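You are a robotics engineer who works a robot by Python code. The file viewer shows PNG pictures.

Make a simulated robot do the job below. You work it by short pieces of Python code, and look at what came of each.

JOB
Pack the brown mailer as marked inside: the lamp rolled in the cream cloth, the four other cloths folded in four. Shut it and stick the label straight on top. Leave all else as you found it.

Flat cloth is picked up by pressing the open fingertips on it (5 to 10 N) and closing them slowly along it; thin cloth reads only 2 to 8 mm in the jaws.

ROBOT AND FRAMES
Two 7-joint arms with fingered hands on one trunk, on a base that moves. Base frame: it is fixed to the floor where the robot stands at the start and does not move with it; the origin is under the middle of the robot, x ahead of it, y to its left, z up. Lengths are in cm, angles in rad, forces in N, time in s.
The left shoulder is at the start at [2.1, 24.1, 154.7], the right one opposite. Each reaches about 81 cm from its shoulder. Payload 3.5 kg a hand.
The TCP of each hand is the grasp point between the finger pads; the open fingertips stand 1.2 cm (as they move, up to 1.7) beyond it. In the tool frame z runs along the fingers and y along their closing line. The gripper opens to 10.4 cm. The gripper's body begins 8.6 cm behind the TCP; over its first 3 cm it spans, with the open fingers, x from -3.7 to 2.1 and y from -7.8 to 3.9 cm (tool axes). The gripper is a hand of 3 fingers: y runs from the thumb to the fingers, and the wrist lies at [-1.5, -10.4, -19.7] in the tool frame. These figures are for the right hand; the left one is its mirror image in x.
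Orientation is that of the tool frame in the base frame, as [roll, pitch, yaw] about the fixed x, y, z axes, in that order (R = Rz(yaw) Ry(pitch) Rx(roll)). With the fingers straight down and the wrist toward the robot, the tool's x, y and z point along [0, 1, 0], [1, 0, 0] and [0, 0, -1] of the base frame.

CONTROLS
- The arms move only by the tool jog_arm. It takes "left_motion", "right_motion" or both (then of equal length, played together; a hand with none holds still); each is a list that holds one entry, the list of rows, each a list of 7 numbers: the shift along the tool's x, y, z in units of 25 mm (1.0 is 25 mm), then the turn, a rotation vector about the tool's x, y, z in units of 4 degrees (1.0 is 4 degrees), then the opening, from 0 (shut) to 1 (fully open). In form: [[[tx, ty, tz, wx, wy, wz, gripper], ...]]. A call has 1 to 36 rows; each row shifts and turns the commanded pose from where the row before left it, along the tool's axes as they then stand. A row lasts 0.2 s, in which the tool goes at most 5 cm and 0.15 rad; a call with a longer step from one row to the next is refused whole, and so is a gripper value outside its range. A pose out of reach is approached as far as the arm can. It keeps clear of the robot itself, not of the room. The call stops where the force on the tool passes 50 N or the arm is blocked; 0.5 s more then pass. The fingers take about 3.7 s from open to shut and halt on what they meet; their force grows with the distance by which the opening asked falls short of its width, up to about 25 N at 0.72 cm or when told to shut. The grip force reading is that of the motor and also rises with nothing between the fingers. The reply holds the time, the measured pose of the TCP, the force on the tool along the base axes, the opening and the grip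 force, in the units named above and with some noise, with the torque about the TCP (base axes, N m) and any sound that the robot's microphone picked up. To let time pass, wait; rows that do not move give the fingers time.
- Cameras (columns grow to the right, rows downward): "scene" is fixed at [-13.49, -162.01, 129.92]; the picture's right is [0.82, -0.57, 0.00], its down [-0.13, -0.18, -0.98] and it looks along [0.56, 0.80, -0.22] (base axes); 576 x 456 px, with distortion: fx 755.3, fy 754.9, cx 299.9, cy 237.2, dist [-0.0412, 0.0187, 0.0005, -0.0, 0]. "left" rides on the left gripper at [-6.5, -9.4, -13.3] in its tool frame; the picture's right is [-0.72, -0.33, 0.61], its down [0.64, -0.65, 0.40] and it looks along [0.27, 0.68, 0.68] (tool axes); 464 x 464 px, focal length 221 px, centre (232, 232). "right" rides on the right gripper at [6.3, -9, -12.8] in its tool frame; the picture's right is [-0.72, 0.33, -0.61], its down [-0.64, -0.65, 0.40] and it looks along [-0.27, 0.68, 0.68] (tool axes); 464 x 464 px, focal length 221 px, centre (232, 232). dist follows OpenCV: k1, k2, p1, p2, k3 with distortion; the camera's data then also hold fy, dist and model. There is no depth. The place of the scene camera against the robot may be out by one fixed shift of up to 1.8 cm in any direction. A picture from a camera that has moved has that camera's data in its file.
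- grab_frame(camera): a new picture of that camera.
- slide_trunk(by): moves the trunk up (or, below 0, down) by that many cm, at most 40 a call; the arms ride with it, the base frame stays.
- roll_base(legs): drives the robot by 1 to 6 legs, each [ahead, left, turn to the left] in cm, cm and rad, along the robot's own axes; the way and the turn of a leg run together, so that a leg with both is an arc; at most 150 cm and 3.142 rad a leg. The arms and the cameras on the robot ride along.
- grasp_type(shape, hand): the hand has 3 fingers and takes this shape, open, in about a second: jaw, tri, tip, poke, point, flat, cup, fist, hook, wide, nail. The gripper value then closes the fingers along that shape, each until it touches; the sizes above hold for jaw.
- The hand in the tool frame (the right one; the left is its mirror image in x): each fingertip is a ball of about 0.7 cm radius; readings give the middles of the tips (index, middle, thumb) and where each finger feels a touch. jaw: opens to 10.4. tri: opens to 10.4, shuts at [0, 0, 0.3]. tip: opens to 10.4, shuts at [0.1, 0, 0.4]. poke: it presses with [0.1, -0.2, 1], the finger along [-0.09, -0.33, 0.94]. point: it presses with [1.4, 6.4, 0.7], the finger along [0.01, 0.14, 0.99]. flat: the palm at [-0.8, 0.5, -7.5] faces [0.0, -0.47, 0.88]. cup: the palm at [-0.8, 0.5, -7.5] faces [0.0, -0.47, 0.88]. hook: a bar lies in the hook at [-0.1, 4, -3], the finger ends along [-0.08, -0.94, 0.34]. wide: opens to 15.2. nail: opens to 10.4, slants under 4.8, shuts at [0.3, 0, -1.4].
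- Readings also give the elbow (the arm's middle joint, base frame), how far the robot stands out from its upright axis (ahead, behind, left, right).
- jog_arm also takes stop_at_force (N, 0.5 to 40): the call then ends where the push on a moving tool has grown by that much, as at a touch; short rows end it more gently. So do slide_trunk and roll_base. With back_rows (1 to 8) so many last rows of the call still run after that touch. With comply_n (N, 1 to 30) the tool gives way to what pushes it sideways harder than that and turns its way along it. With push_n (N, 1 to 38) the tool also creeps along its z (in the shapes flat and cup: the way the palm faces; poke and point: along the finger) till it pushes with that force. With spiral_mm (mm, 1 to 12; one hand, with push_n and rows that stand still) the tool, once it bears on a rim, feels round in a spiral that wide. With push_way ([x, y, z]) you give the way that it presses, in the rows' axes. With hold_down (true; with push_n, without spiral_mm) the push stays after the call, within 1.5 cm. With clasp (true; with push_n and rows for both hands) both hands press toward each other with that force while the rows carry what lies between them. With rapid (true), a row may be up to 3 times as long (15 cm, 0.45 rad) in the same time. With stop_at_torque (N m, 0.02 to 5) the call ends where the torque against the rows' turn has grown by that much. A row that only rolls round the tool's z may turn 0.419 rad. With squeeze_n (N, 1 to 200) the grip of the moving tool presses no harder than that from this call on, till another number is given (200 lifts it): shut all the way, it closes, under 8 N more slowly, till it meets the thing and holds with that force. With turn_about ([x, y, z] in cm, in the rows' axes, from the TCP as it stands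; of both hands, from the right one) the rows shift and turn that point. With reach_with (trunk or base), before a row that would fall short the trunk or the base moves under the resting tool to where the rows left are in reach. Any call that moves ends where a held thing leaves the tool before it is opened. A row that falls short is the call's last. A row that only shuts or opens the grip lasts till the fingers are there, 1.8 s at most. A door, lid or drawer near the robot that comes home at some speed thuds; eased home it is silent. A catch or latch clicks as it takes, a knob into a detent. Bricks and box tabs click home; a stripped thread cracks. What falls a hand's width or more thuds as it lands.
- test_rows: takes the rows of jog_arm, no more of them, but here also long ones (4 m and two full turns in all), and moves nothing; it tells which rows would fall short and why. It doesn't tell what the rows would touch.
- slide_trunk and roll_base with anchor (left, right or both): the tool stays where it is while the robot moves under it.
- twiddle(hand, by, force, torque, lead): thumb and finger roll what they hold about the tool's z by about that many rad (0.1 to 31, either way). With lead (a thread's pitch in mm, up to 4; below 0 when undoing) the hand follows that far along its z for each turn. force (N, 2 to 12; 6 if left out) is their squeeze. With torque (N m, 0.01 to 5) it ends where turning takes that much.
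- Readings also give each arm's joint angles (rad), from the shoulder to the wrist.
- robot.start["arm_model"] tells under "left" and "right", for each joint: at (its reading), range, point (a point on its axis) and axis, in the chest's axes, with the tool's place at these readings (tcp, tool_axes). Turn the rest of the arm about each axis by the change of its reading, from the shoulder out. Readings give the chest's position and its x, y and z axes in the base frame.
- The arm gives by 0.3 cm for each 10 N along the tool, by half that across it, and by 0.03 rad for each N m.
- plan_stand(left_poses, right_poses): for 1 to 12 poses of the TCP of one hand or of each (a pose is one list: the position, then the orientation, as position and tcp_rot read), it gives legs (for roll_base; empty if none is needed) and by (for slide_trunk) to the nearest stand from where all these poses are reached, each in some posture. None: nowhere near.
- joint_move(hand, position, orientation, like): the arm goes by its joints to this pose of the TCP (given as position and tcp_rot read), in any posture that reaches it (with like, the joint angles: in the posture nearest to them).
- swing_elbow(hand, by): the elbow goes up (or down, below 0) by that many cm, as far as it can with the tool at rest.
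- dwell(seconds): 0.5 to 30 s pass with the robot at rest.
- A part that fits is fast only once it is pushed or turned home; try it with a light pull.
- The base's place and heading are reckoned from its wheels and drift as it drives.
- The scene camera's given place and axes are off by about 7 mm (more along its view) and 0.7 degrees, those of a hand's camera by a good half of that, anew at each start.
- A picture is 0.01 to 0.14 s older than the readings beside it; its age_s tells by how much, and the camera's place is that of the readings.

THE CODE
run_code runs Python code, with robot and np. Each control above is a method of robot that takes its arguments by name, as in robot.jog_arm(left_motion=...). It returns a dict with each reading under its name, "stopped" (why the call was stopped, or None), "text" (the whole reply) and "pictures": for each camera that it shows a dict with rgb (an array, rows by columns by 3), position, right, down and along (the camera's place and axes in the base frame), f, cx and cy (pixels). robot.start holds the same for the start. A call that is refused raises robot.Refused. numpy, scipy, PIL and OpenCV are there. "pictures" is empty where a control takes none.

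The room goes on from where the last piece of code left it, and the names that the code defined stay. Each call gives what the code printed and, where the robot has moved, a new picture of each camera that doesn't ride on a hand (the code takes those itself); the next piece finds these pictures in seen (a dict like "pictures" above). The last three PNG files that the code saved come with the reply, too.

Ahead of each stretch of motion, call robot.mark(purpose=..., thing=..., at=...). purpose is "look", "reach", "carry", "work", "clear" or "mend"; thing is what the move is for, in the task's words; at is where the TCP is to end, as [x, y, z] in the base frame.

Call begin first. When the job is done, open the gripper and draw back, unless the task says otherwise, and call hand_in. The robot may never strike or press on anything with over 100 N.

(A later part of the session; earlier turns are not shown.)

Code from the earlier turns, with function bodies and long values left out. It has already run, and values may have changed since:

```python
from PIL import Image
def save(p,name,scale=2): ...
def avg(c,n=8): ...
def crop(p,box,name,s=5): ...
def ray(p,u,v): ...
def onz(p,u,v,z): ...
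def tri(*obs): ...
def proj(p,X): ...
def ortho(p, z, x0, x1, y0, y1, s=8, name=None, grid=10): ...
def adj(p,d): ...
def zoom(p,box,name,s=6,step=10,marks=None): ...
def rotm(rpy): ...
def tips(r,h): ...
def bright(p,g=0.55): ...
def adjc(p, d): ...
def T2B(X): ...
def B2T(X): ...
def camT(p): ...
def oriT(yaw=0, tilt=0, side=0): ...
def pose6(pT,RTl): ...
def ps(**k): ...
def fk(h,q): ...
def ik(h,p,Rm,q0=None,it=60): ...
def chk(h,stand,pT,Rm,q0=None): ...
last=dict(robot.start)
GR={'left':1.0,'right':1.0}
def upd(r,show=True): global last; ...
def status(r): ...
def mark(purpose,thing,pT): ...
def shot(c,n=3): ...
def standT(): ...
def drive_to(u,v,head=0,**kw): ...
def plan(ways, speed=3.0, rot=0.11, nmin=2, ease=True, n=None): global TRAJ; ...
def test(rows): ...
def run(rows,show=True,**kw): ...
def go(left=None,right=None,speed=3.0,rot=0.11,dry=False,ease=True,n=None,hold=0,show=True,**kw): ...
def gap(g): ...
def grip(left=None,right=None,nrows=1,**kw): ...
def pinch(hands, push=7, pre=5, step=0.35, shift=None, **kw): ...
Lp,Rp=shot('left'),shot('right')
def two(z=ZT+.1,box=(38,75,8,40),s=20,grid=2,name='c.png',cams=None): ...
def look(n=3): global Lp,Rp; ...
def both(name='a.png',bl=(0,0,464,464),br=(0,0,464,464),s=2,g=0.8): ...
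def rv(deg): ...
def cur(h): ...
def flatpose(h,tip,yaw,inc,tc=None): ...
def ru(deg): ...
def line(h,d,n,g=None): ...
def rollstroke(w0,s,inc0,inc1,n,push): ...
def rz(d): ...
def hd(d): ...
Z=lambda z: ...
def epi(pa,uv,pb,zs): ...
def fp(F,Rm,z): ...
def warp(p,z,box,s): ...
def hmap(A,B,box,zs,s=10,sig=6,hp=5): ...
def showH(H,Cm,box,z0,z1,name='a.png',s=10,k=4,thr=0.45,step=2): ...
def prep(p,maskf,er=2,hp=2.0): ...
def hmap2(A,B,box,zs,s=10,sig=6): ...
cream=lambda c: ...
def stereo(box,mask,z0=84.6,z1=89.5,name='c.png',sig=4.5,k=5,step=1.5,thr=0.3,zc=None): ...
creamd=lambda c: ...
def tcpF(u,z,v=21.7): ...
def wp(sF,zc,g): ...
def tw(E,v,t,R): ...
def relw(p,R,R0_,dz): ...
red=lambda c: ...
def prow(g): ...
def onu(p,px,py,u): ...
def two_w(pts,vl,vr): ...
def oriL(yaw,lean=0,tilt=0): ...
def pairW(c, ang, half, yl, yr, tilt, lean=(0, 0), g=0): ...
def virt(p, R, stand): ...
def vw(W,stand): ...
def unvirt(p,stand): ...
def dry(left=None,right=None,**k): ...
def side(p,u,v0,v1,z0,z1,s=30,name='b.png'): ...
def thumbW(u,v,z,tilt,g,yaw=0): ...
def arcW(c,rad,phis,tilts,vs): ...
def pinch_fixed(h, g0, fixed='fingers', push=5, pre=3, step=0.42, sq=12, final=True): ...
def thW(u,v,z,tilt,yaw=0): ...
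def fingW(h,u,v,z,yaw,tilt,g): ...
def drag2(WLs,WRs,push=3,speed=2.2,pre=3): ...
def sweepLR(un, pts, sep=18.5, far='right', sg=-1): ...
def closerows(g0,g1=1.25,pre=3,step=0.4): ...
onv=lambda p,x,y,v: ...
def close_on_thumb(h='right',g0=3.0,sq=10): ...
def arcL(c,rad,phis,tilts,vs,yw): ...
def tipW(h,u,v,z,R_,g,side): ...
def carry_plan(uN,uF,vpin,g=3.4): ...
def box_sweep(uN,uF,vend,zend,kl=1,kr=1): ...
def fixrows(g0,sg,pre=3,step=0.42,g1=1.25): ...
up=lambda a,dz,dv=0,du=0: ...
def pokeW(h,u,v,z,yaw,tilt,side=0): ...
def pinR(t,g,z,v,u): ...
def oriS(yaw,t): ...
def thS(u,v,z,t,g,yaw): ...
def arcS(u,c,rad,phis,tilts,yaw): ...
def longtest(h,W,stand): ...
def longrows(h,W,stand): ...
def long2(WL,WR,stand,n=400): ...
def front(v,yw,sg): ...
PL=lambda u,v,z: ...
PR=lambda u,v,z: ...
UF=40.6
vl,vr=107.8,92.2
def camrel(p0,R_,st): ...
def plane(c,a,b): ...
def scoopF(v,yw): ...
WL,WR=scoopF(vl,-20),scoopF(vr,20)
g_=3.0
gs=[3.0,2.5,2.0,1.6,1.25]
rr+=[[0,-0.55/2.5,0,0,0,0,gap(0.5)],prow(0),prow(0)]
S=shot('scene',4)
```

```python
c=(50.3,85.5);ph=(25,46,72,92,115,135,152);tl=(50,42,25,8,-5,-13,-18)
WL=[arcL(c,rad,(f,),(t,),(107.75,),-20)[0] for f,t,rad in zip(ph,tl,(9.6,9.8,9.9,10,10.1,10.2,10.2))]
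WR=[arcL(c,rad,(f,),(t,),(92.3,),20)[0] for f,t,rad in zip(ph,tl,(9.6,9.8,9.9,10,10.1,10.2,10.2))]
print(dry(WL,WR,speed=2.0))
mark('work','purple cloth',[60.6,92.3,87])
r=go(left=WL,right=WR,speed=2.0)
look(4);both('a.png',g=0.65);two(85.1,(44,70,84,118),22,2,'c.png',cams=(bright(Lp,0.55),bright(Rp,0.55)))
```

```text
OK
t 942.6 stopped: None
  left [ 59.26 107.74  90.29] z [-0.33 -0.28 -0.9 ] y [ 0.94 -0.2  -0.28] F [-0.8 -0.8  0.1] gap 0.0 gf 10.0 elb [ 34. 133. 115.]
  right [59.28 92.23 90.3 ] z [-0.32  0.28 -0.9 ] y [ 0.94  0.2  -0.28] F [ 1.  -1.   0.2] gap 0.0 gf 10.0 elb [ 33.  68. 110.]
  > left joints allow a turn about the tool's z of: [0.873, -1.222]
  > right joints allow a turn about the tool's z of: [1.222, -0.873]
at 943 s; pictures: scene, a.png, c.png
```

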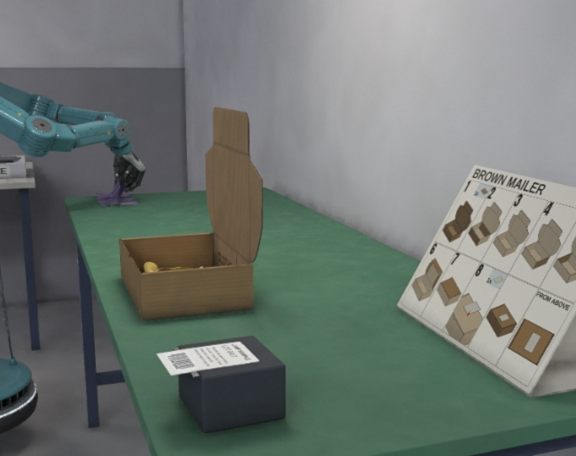

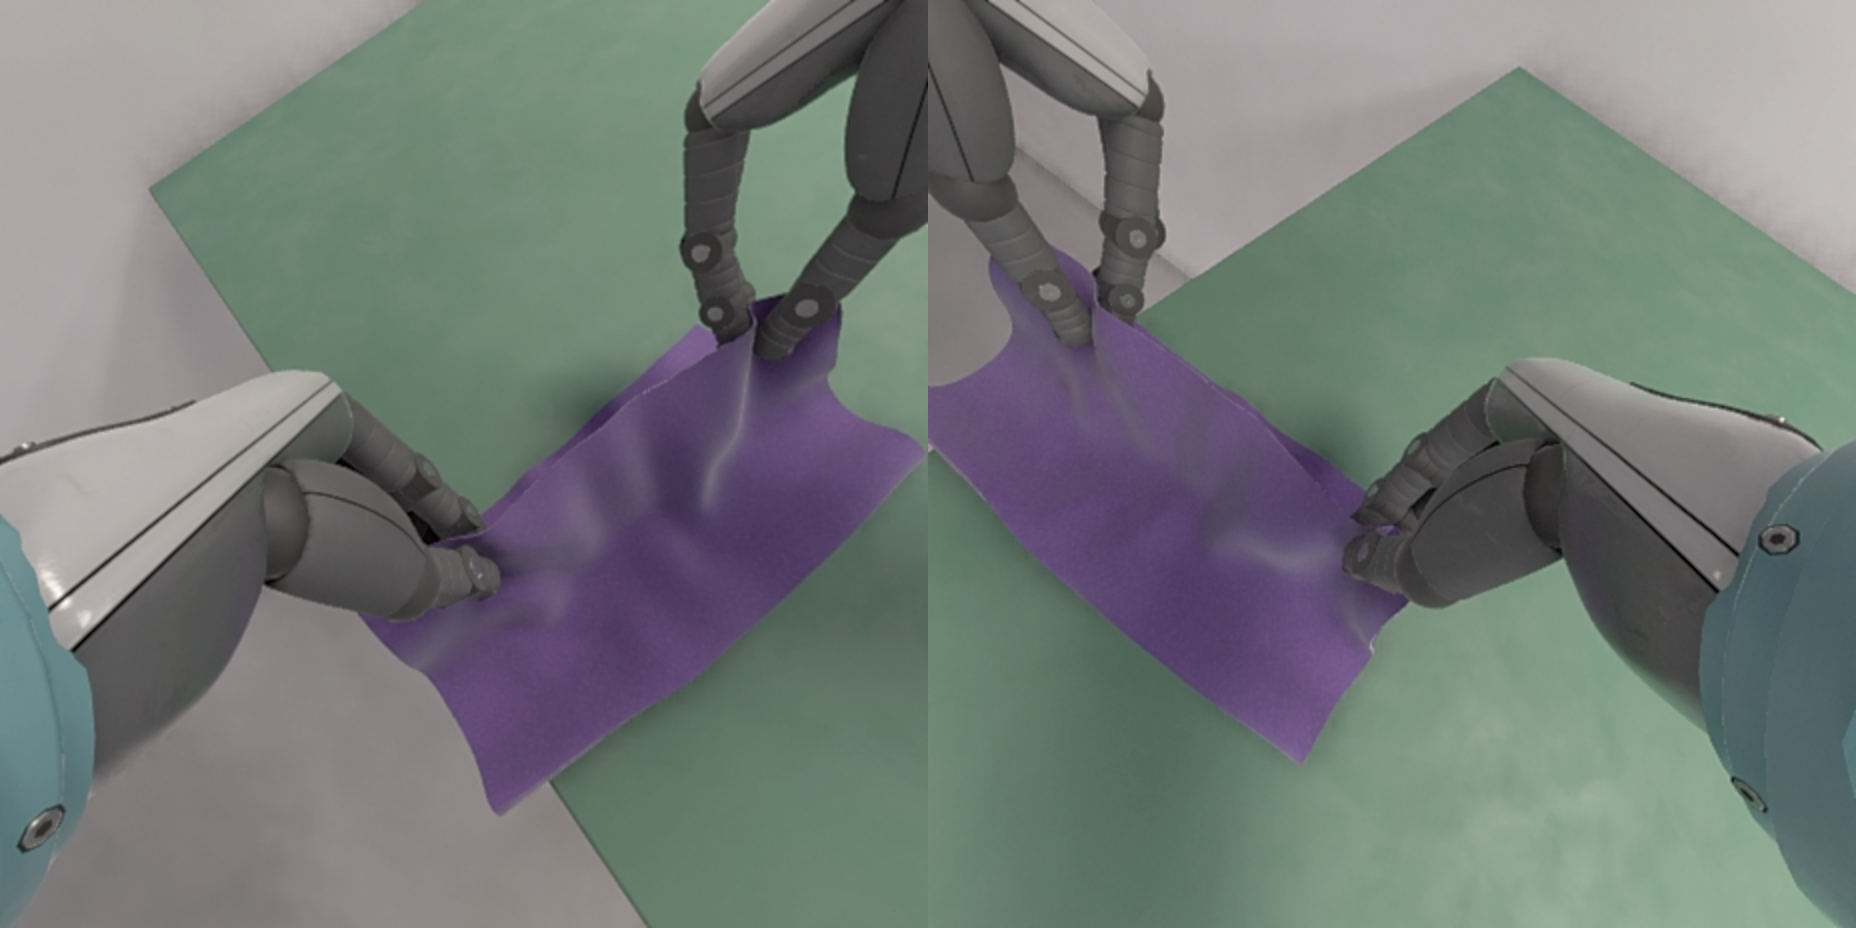

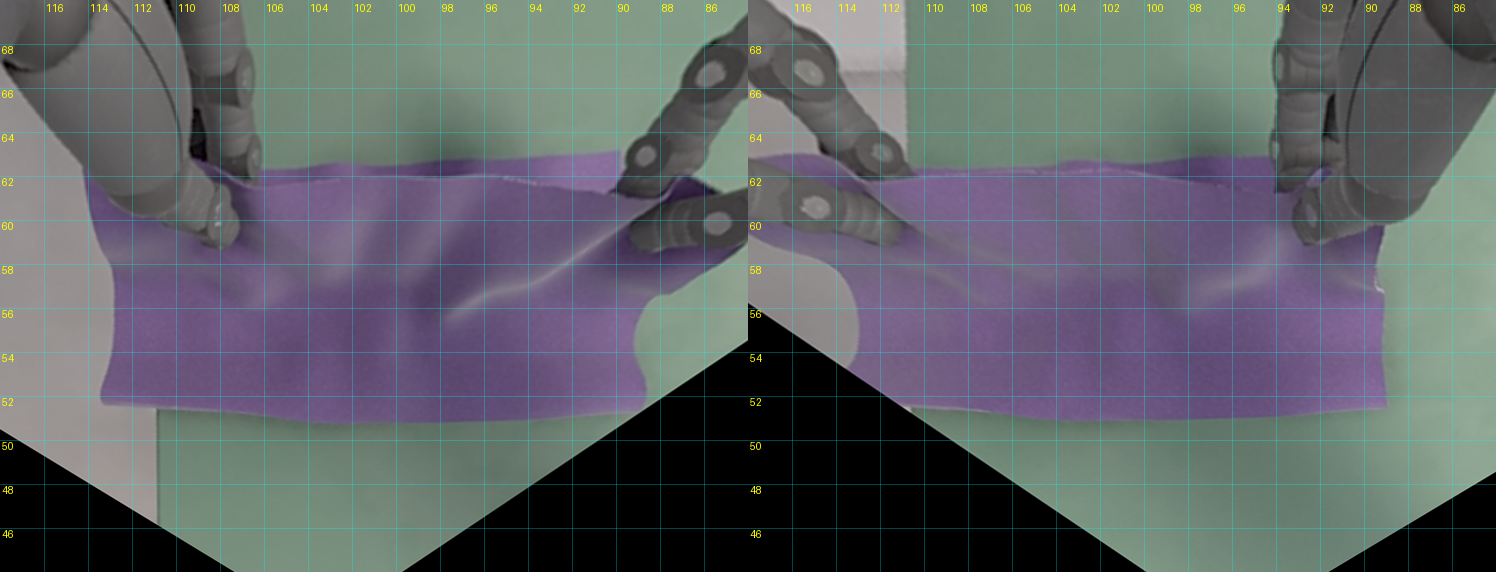

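```python
RL_,RR_=oriL(-20,-22-55,55),oriL(20,-22-55,55)
WL=[([60.3,107.75,88.3],oriL(-20,-20-55,55),0),([60.7,107.75,86.9],RL_,0)];WR=[([60.7,92.3,88.3],oriL(20,-20-55,55),0),([61.3,92.3,86.9],RR_,0)]
print(dry(WL,WR))
r=go(left=WL,right=WR,speed=1.3)
mark('clear','purple cloth',[62,92,93])
WL=[([61.5,107.6,87.2],RL_,gap(2.6)),([62.4,107.8,89.2],oriL(-20,-19-55,55),gap(2.8)),([60.5,110,93],oriT(-35,0),gap(3.6))]
WR=[([62.1,92.45,87.2],RR_,gap(2.6)),([62.9,92.3,89.2],oriL(20,-19-55,55),gap(2.8)),([59.5,92,93],oriT(18,-6),gap(4.2))]
print(dry(WL,WR))
r=go(left=WL,right=WR,speed=1.6)
look(4);both('a.png',g=0.65);two(85.2,(44,70,84,118),22,2,'c.png',cams=(bright(Lp,0.55),bright(Rp,0.55)))
```

```text
OK
t 944.3 stopped: None
  left [ 60.71 107.75  86.84] z [-0.38 -0.28 -0.88] y [ 0.92 -0.2  -0.34] F [-0.4 -0.7 -0.2] gap 0.0 gf 10.0 elb [ 35. 130. 113.]
  right [61.3  92.41 86.9 ] z [-0.38  0.28 -0.88] y [ 0.92  0.2  -0.34] F [ 1.2 -1.2  0.2] gap 0.0 gf 10.5 elb [ 34.  72. 111.]
  > left joints allow a turn about the tool's z of: [0.524, -0.873]
  > right joints allow a turn about the tool's z of: [0.873, -0.524]
OK
t 948.2 stopped: None
  left [ 60.55 109.97  93.07] z [ 0.  0. -1.] y [ 0.82 -0.57  0.  ] F [-0.1  0.2 -0.3] gap 3.55 gf 0.0 elb [ 33. 137. 117.]
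  right [59.49 91.9  93.05] z [-0.1  -0.03 -1.  ] y [ 0.95  0.31 -0.1 ] F [ 1.1 -0.2 -0.2] gap 4.03 gf 0.0 elb [ 33.  67. 111.]
  > left joints allow a turn about the tool's z of: [1.047, -2.094]
  > right joints allow a turn about the tool's z of: [1.571, -1.222]
at 948 s; pictures: scene, a.png, c.png
```

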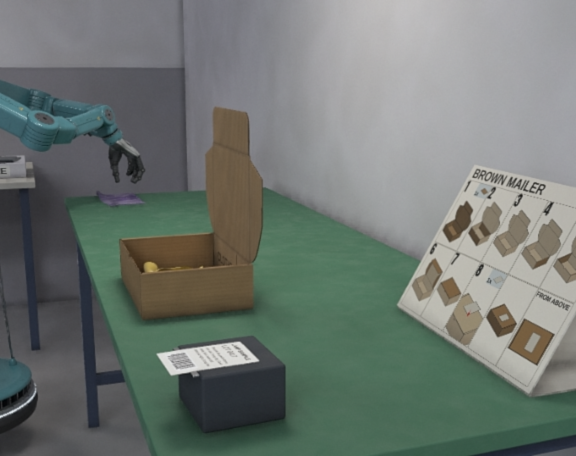

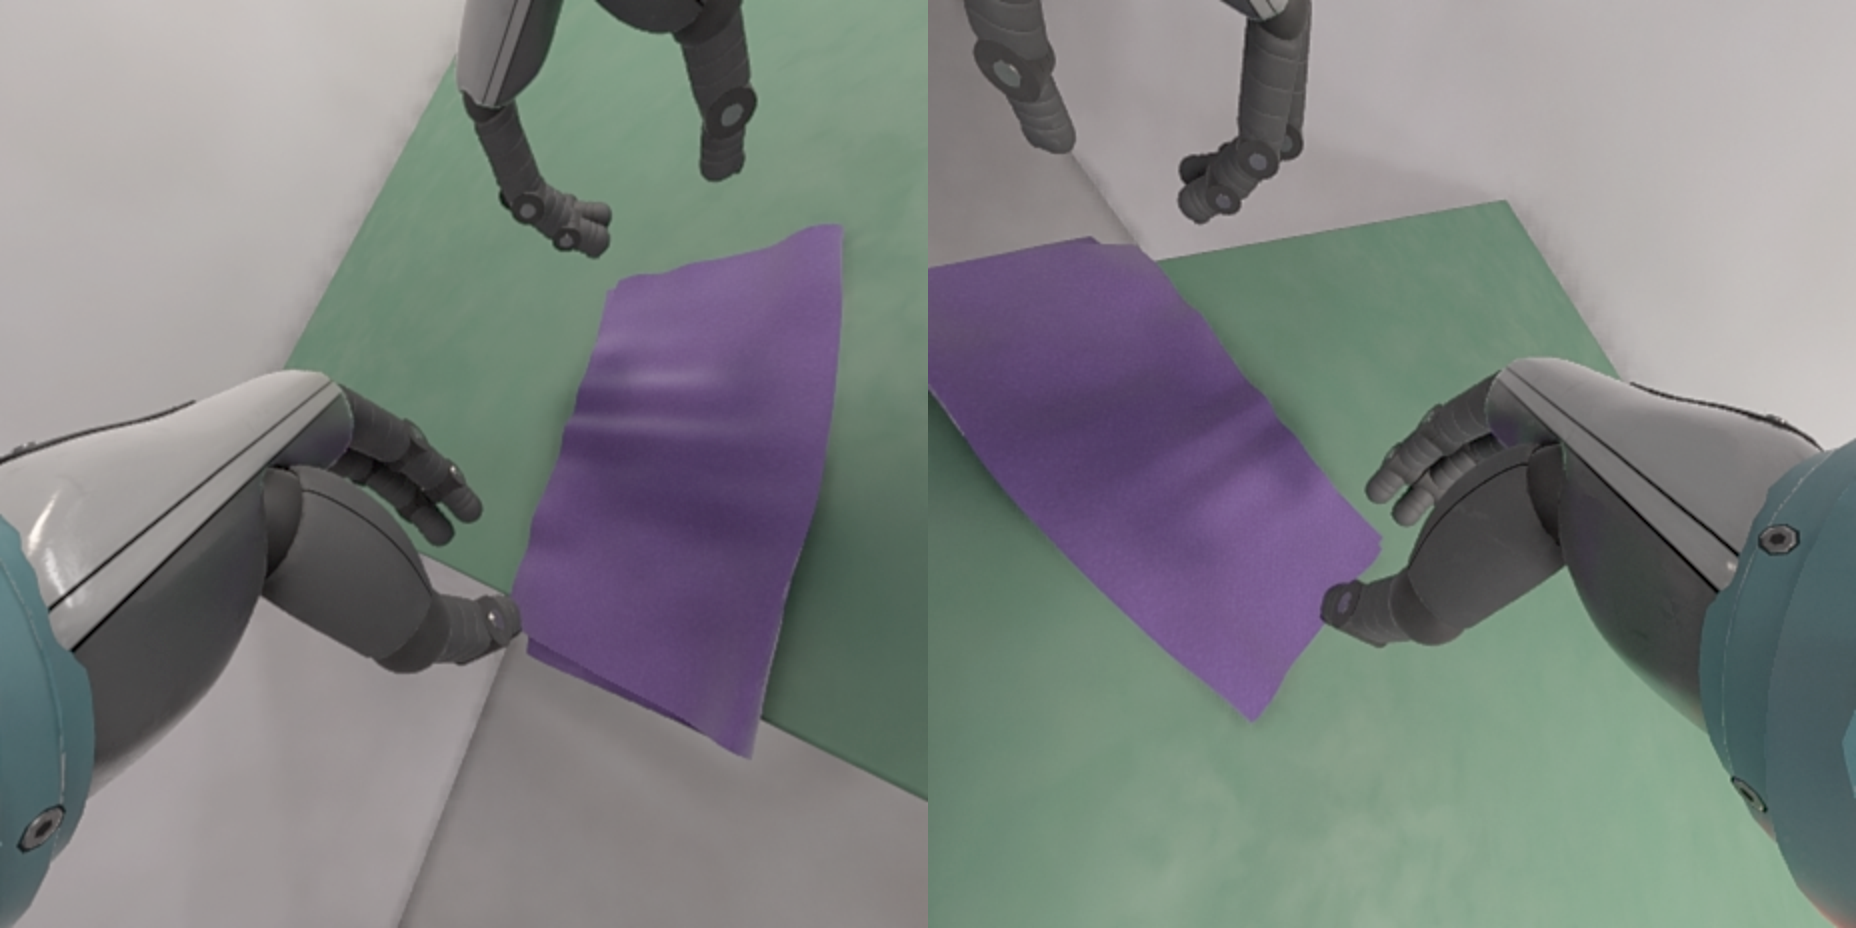

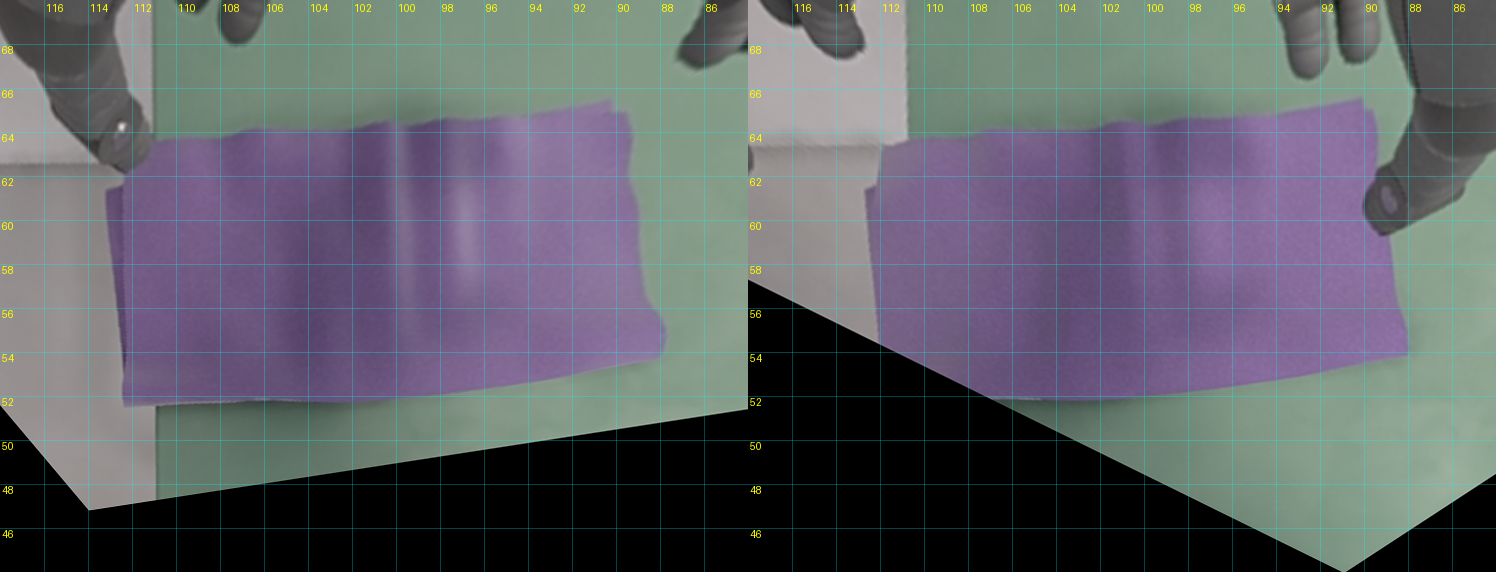

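```python
VL=110.8;yw=-70;uS=57.0
PRs=lambda z,dv=0:([58.3,98.0+dv,z],oriT(10,0),gap(6.0))
WLs=[([58.5,115,93],oriS(-55,25),gap(4.2)),([56.5,118,90],oriS(-66,45),gap(4.6)),([55.5,118,85.8],oriS(yw,60),gap(4.6))]
WRs=[([58.9,95,91.5],oriT(14,-3),gap(5.2)),PRs(89),PRs(86.6)]
for st in((12,101,0),(13,104,0)):
    W=WLs+[thS(uS,VL+3.6,82.5,65,4.6,yw),thS(uS,VL+1.2,82.9,66,4.6,yw),thS(uS,VL,86.1,55,3,yw)]+arcS(uS,(VL-10,85.6),10,(25,46),(50,42),yw)
    print(st,long2(W,WRs+[PRs(86.2)]*5,st))
    W2=W+arcS(uS+1,(VL-10,85.6),10,(72,92,115,135,152,170),(25,8,-5,-14,-20,-24),yw)
    print(st,long2(W2,WRs+[PRs(86.2)]*5+[([58,85,92],oriT(30,0),0)]+[([58,74,92],oriT(50,0),0)]*5,st))
```

```text
(12, 101, 0) OK
(12, 101, 0) OK
(13, 104, 0) OK
(13, 104, 0) OK
at 948 s; pictures: scene
```

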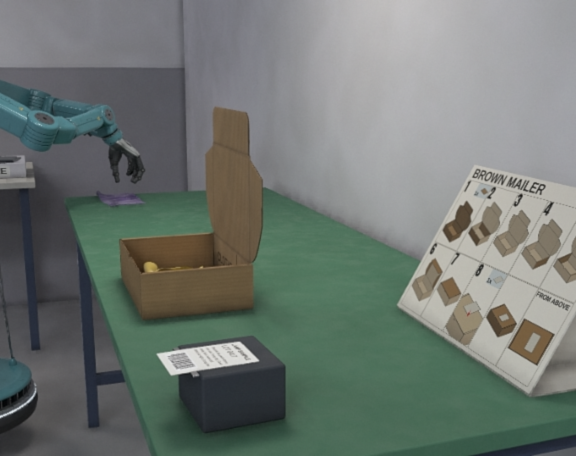

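```python
mark('reach','purple cloth',[57,111.5,87])
r=drive_to(12.5,100,0,anchor='both')
print(dry(WLs,WRs))
r=go(left=WLs,right=WRs[:2]+[PRs(88.2)],speed=2.6,rot=0.13)
look(4);both('a.png',g=0.65);two(85.2,(44,70,84,118),22,2,'c.png',cams=(bright(Rp,0.55),))
```

```text
t 951.0 stopped: None
  left [ 60.61 109.97  93.01] z [-0.  0. -1.] y [ 0.82 -0.58 -0.  ] F [ 0.2 -0.1 -0.6] gap 3.55 gf 0.1 elb [ 40. 142. 116.]
  right [59.58 91.94 92.93] z [-0.1  -0.03 -0.99] y [ 0.95  0.3  -0.1 ] F [ 1.  -0.5 -0.1] gap 4.04 gf 0.0 elb [ 39.  63. 109.]
stand (array([12.68 , 99.999]), np.float64(-0.004435761844881592)) [41.37, 92.08, 126.38]
OK
t 954.5 stopped: None
  left [ 55.51 118.03  85.75] z [ 0.28 -0.82 -0.5 ] y [ 0.2  -0.46  0.86] F [-1.4  0.5  0.7] gap 4.55 gf 0.0 elb [ 32. 143. 108.]
  right [58.32 98.03 88.19] z [-0.  0. -1.] y [ 0.98  0.18 -0.  ] F [ 0.8 -0.7  0.5] gap 5.94 gf 0.0 elb [ 38.  69. 105.]
  > left joints allow a turn about the tool's z of: [3.84, -1.222]
  > right joints allow a turn about the tool's z of: [1.047, -2.618]
at 954 s; pictures: scene, a.png, c.png
```

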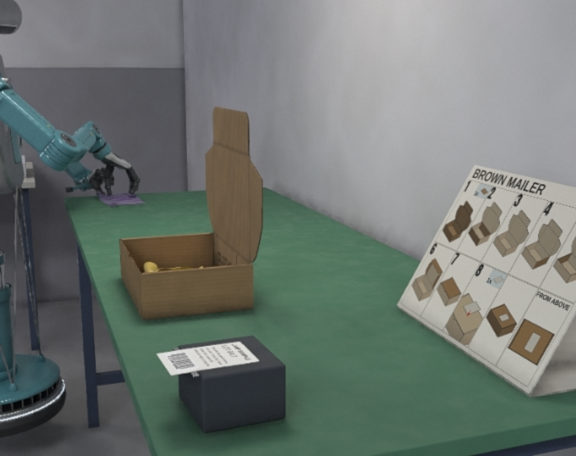

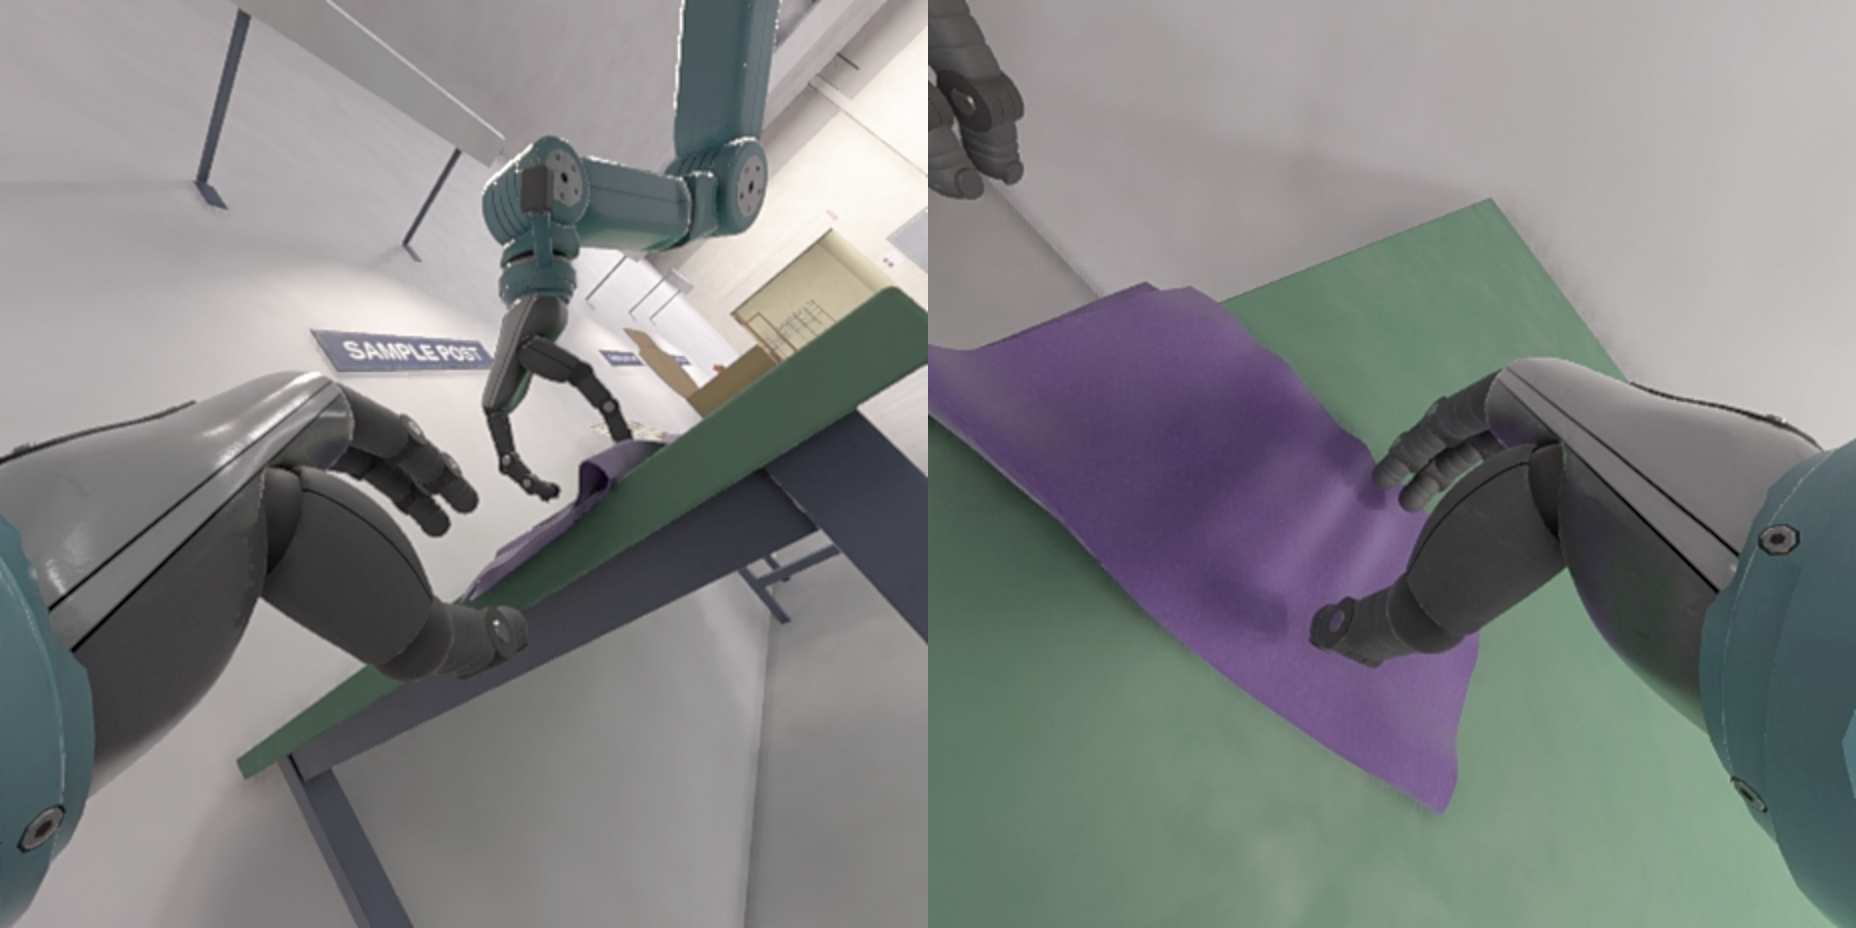

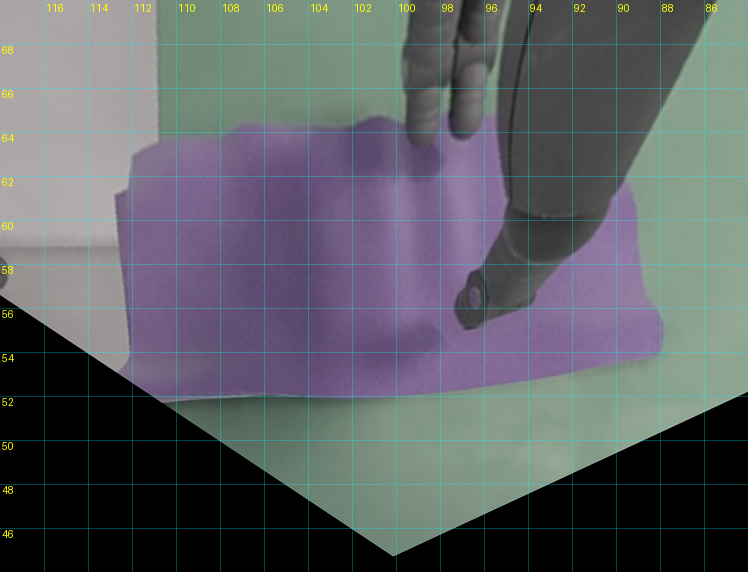

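```python
r=go(right=[PRs(86.35)],speed=1.2,show=False)
p,R=cur('right')
mark('work','purple cloth',[58.3,98.7,86])
r=drag2(None,[([p[0],p[1]+0.7,p[2]],R,GR['right'])],push=3.5,speed=0.5,pre=3)
W=[thS(uS-0.5,VL+3.9,82.5,65,4.6,yw),thS(uS,VL+1.45,82.9,66,4.6,yw),thS(uS,VL+1.4,84.6,63,4.0,yw),thS(uS,VL+1.1,85.9,57,3.2,yw),thS(uS,VL+0.1,86.2,55,3.0,yw)]
print(dry(W))
mark('reach','purple cloth',W[-1][0])
r=go(left=W,speed=1.3,stop_at_force=8)
print([B2T(x).round(2) for x in tips(last,'left')])
look(4);both('a.png',(130,170,360,400),(0,0,230,230),4,0.55)
```

```text
t 957.3 stopped: None
  left [ 55.48 118.01  85.79] z [ 0.28 -0.82 -0.5 ] y [ 0.2  -0.46  0.86] F [-1.7  1.   0.5] gap 4.55 gf 0.1 elb [ 32. 143. 108.]
  right [58.33 98.62 86.15] z [ 0. -0. -1.] y [0.99 0.17 0.  ] F [ 0.9 -1.2  2.9] gap 6.08 gf 0.1 elb [ 38.  70. 105.]
  > right joints allow a turn about the tool's z of: [1.222, -2.443]
OK
t 962.2 stopped: None
  left [ 57.41 109.88  88.3 ] z [ 0.29 -0.77 -0.57] y [ 0.19 -0.54  0.82] F [-1.5  0.8  0.2] gap 2.92 gf 0.1 elb [ 33. 143. 109.]
  right [58.34 98.69 86.08] z [ 0. -0. -1.] y [0.99 0.17 0.  ] F [ 1.1 -0.9  4.6] gap 6.03 gf 0.1 elb [ 38.  70. 105.]
  > left joints allow a turn about the tool's z of: [3.84, -0.873]
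[array([ 57.33, 108.45,  89.74]), array([ 59.03, 108.74,  89.88]), array([ 57.08, 110.8 ,  86.54])]
at 963 s; pictures: scene, a.png
```

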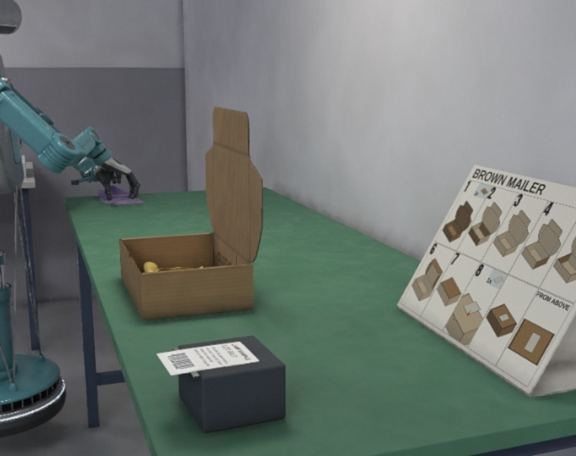

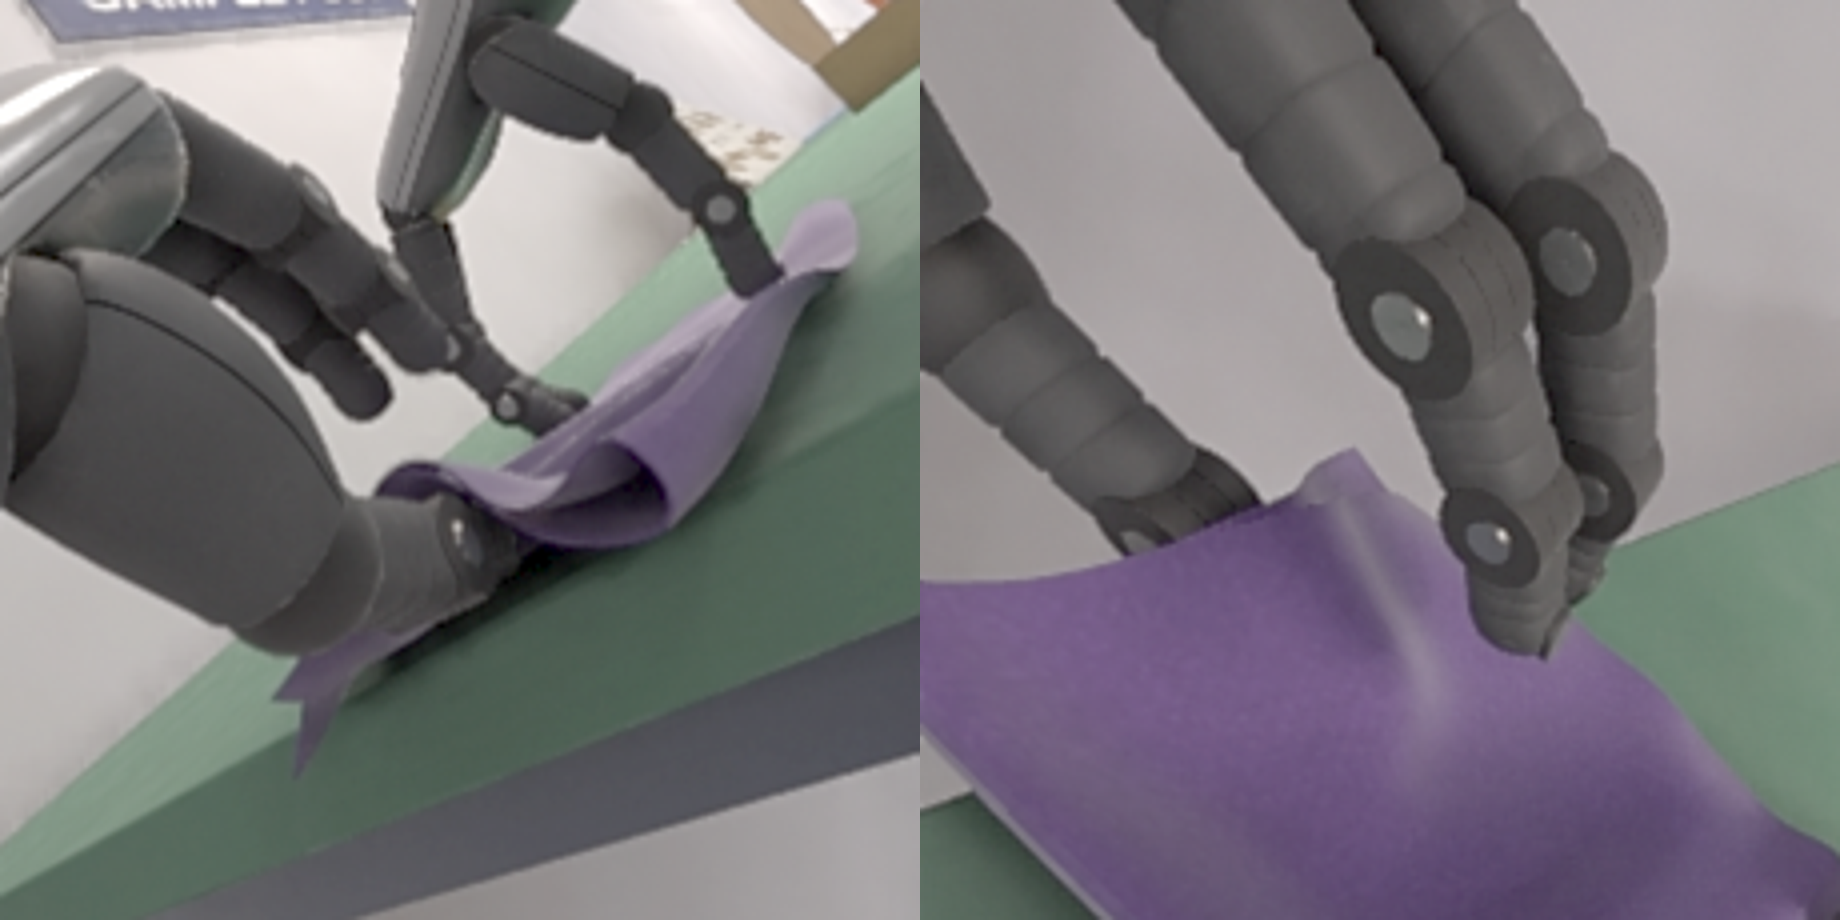

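```python
import inspect
look();both('a.png',s=2)
print(cur('left')[0],cur('right')[0],GR)
print(B2T(tips(last,'left')) if False else [B2T(t).round(2) for t in tips(last,'left')])
print([B2T(t).round(2) for t in tips(last,'right')])
```

```text
[ 57.411 109.883  88.3  ] [58.345 98.689 86.08 ] {'left': 0.2895752895752896, 'right': 0.5791505791505792}
[array([ 57.33, 108.45,  89.74]), array([ 59.03, 108.74,  89.88]), array([ 57.08, 110.8 ,  86.54])]
[array([61.89, 99.86, 85.91]), array([62.04, 98.22, 85.96]), array([54.63, 98.08, 86.04])]
at 963 s; pictures: a.png
```

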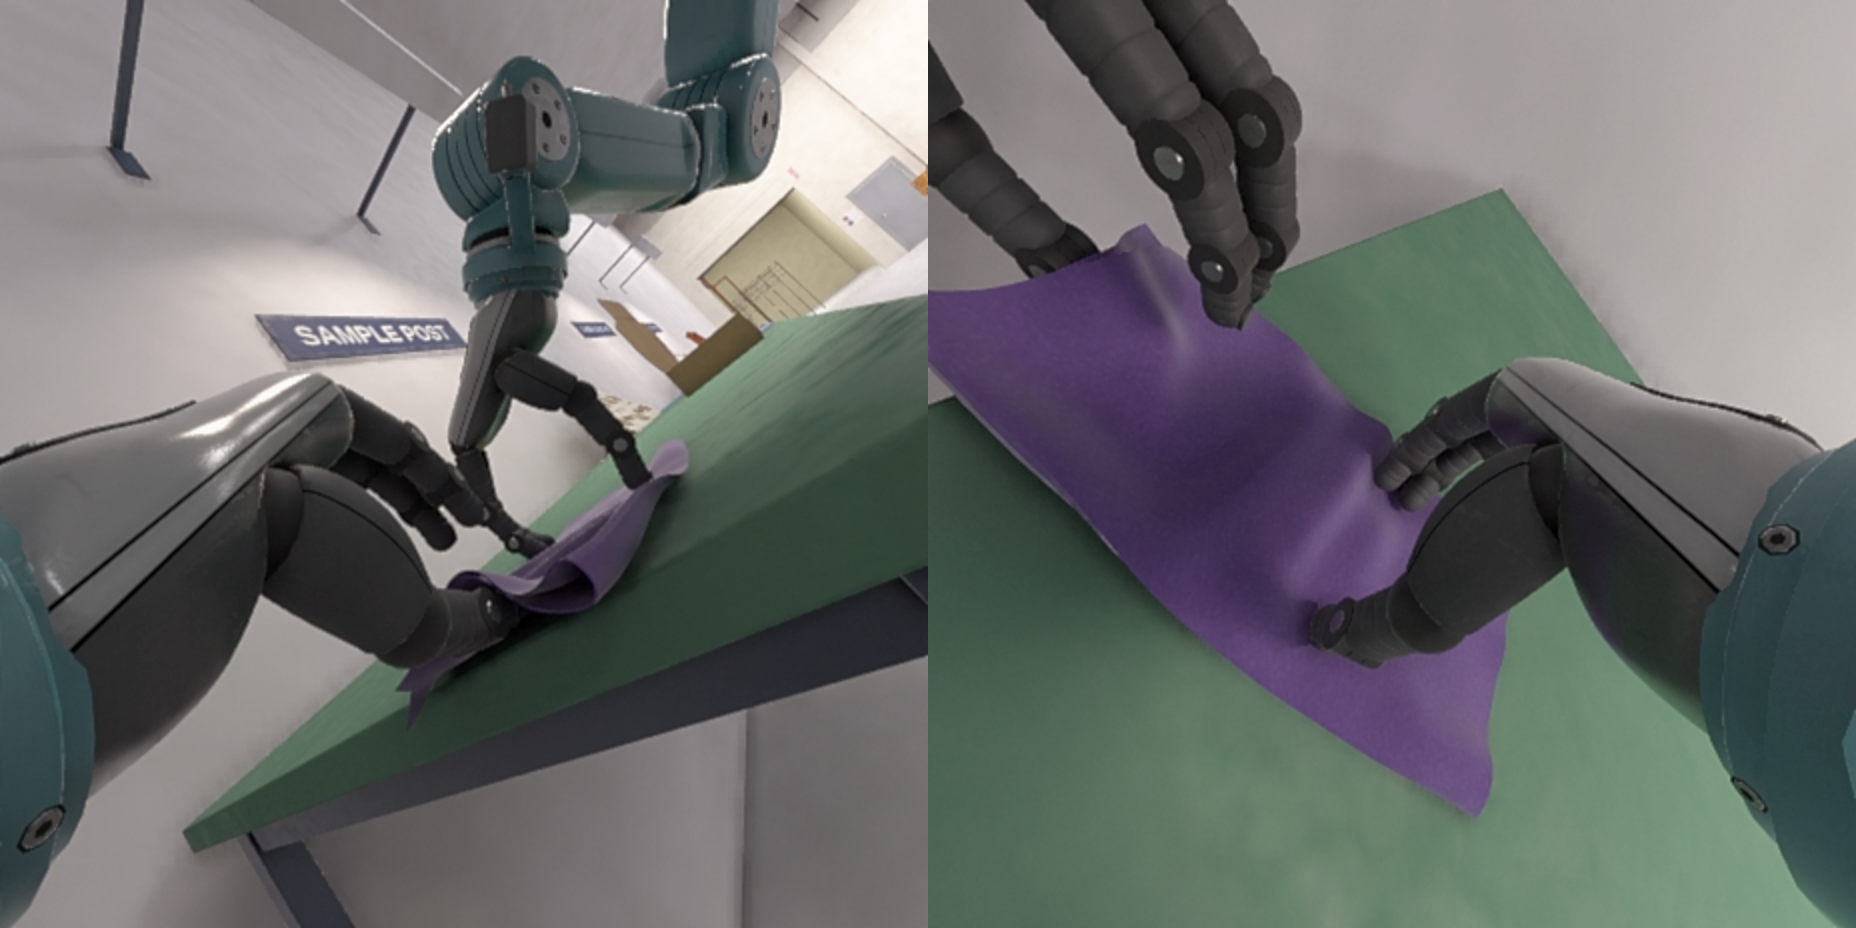

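```python
mark('work','purple cloth',[57.5,107.5,93])
r=close_on_thumb('left')
print(cur('left')[0])
vc=101.2
F1=[([57.3,vc+9.7*np.cos(np.radians(25)),85.6+9.7*np.sin(np.radians(25))],oriS(-70,50),0),([57.6,vc+9.7*np.cos(np.radians(46)),85.6+9.7*np.sin(np.radians(46))],oriS(-70,42),0)]
print([np.round(x[0],2) for x in F1])
r=go(left=F1,speed=1.6)
look();both('a.png',s=2)
```

```text
t 965.3 stopped: None
  left [ 57.1  110.66  87.16] z [ 0.29 -0.77 -0.57] y [ 0.19 -0.54  0.82] F [-0.9  0.6  0.5] gap 0.0 gf 9.5 elb [ 33. 143. 108.]
  right [58.33 98.69 86.07] z [ 0. -0. -1.] y [0.99 0.17 0.  ] F [ 0.7 -1.1  4.3] gap 6.07 gf 0.0 elb [ 38.  70. 105.]
  > left_mean force: [-0.95, 0.98, 0.56]
  > right_mean force: [0.47, -1.06, 3.85]
  > left joints allow a turn about the tool's z of: [3.84, -1.047]
[ 57.104 110.659  87.16 ]
[array([ 57.3 , 109.99,  89.7 ]), array([ 57.6 , 107.94,  92.58])]
t 967.0 stopped: None
  left [ 57.61 107.91  92.56] z [ 0.27 -0.62 -0.73] y [ 0.19 -0.71  0.68] F [-0.9  0.6 -0.1] gap 0.0 gf 10.1 elb [ 35. 146. 114.]
  right [58.34 98.7  86.11] z [ 0. -0. -1.] y [0.99 0.17 0.  ] F [ 0.7 -0.8  3.7] gap 6.04 gf 0.1 elb [ 38.  70. 105.]
  > left joints allow a turn about the tool's z of: [4.189, -1.92]
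at 969 s; pictures: scene, a.png
```

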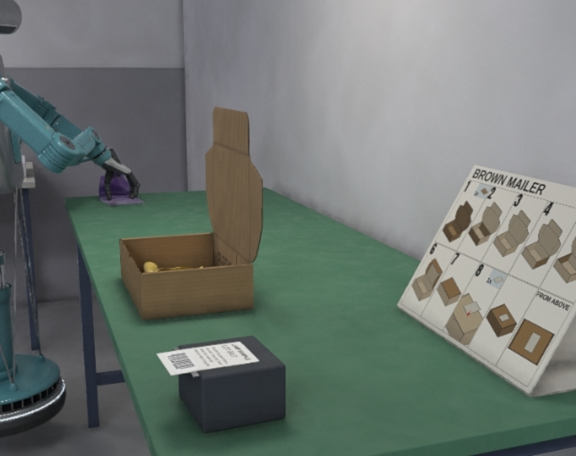

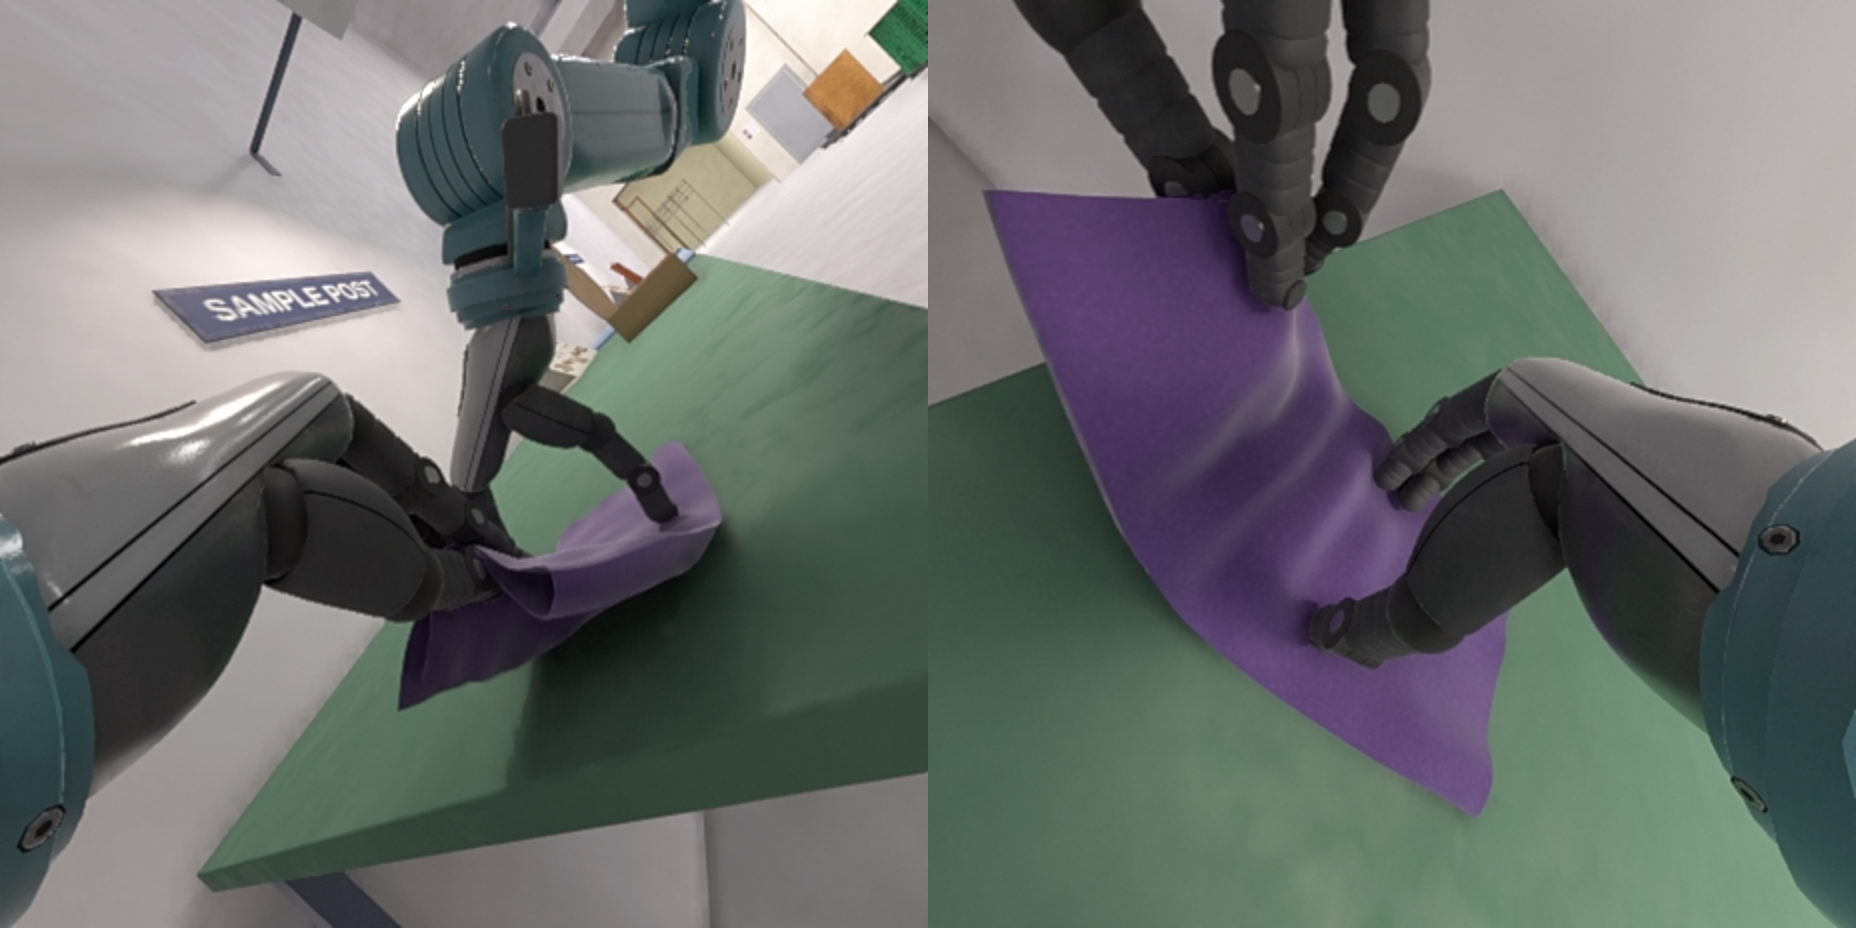

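```python
def A(u,rad,f,t): return ([u,vc+rad*np.cos(np.radians(f)),85.6+rad*np.sin(np.radians(f))],oriS(-70,t),0)
F2=[A(57.65,9.7,49,41),A(57.7,9.7,54,38),A(57.9,9.8,72,25),A(58.2,9.8,92,8)]
g6=GR['right']
WR=[([58.34,98.3,88.6],oriT(10,0),g6),([58.2,93.5,91],oriT(12,0),g6),([58,85,92],oriT(30,0),g6),([58,74,92],oriT(50,0),g6)]
print(dry(F2,WR,speed=3.0))
mark('work','purple cloth',F2[-1][0])
r=go(left=F2,right=WR,speed=3.0)
look();both('a.png',s=2)
```

```text
OK
t 974.4 stopped: None
  left [ 58.24 100.88  95.33] z [ 0.28 -0.11 -0.95] y [ 0.2  -0.97  0.17] F [ 0.3  0.5 -0.4] gap 0.0 gf 10.1 elb [ 46. 135. 129.]
  right [58.05 73.95 92.04] z [ 0.  0. -1.] y [0.64 0.77 0.  ] F [ 1.1 -0.3 -0.1] gap 6.07 gf 0.1 elb [ 29.  50. 117.]
  > left joints allow a turn about the tool's z of: [5.236, -2.618]
  > right joints allow a turn about the tool's z of: [2.793, -2.793]
at 975 s; pictures: scene, a.png
```

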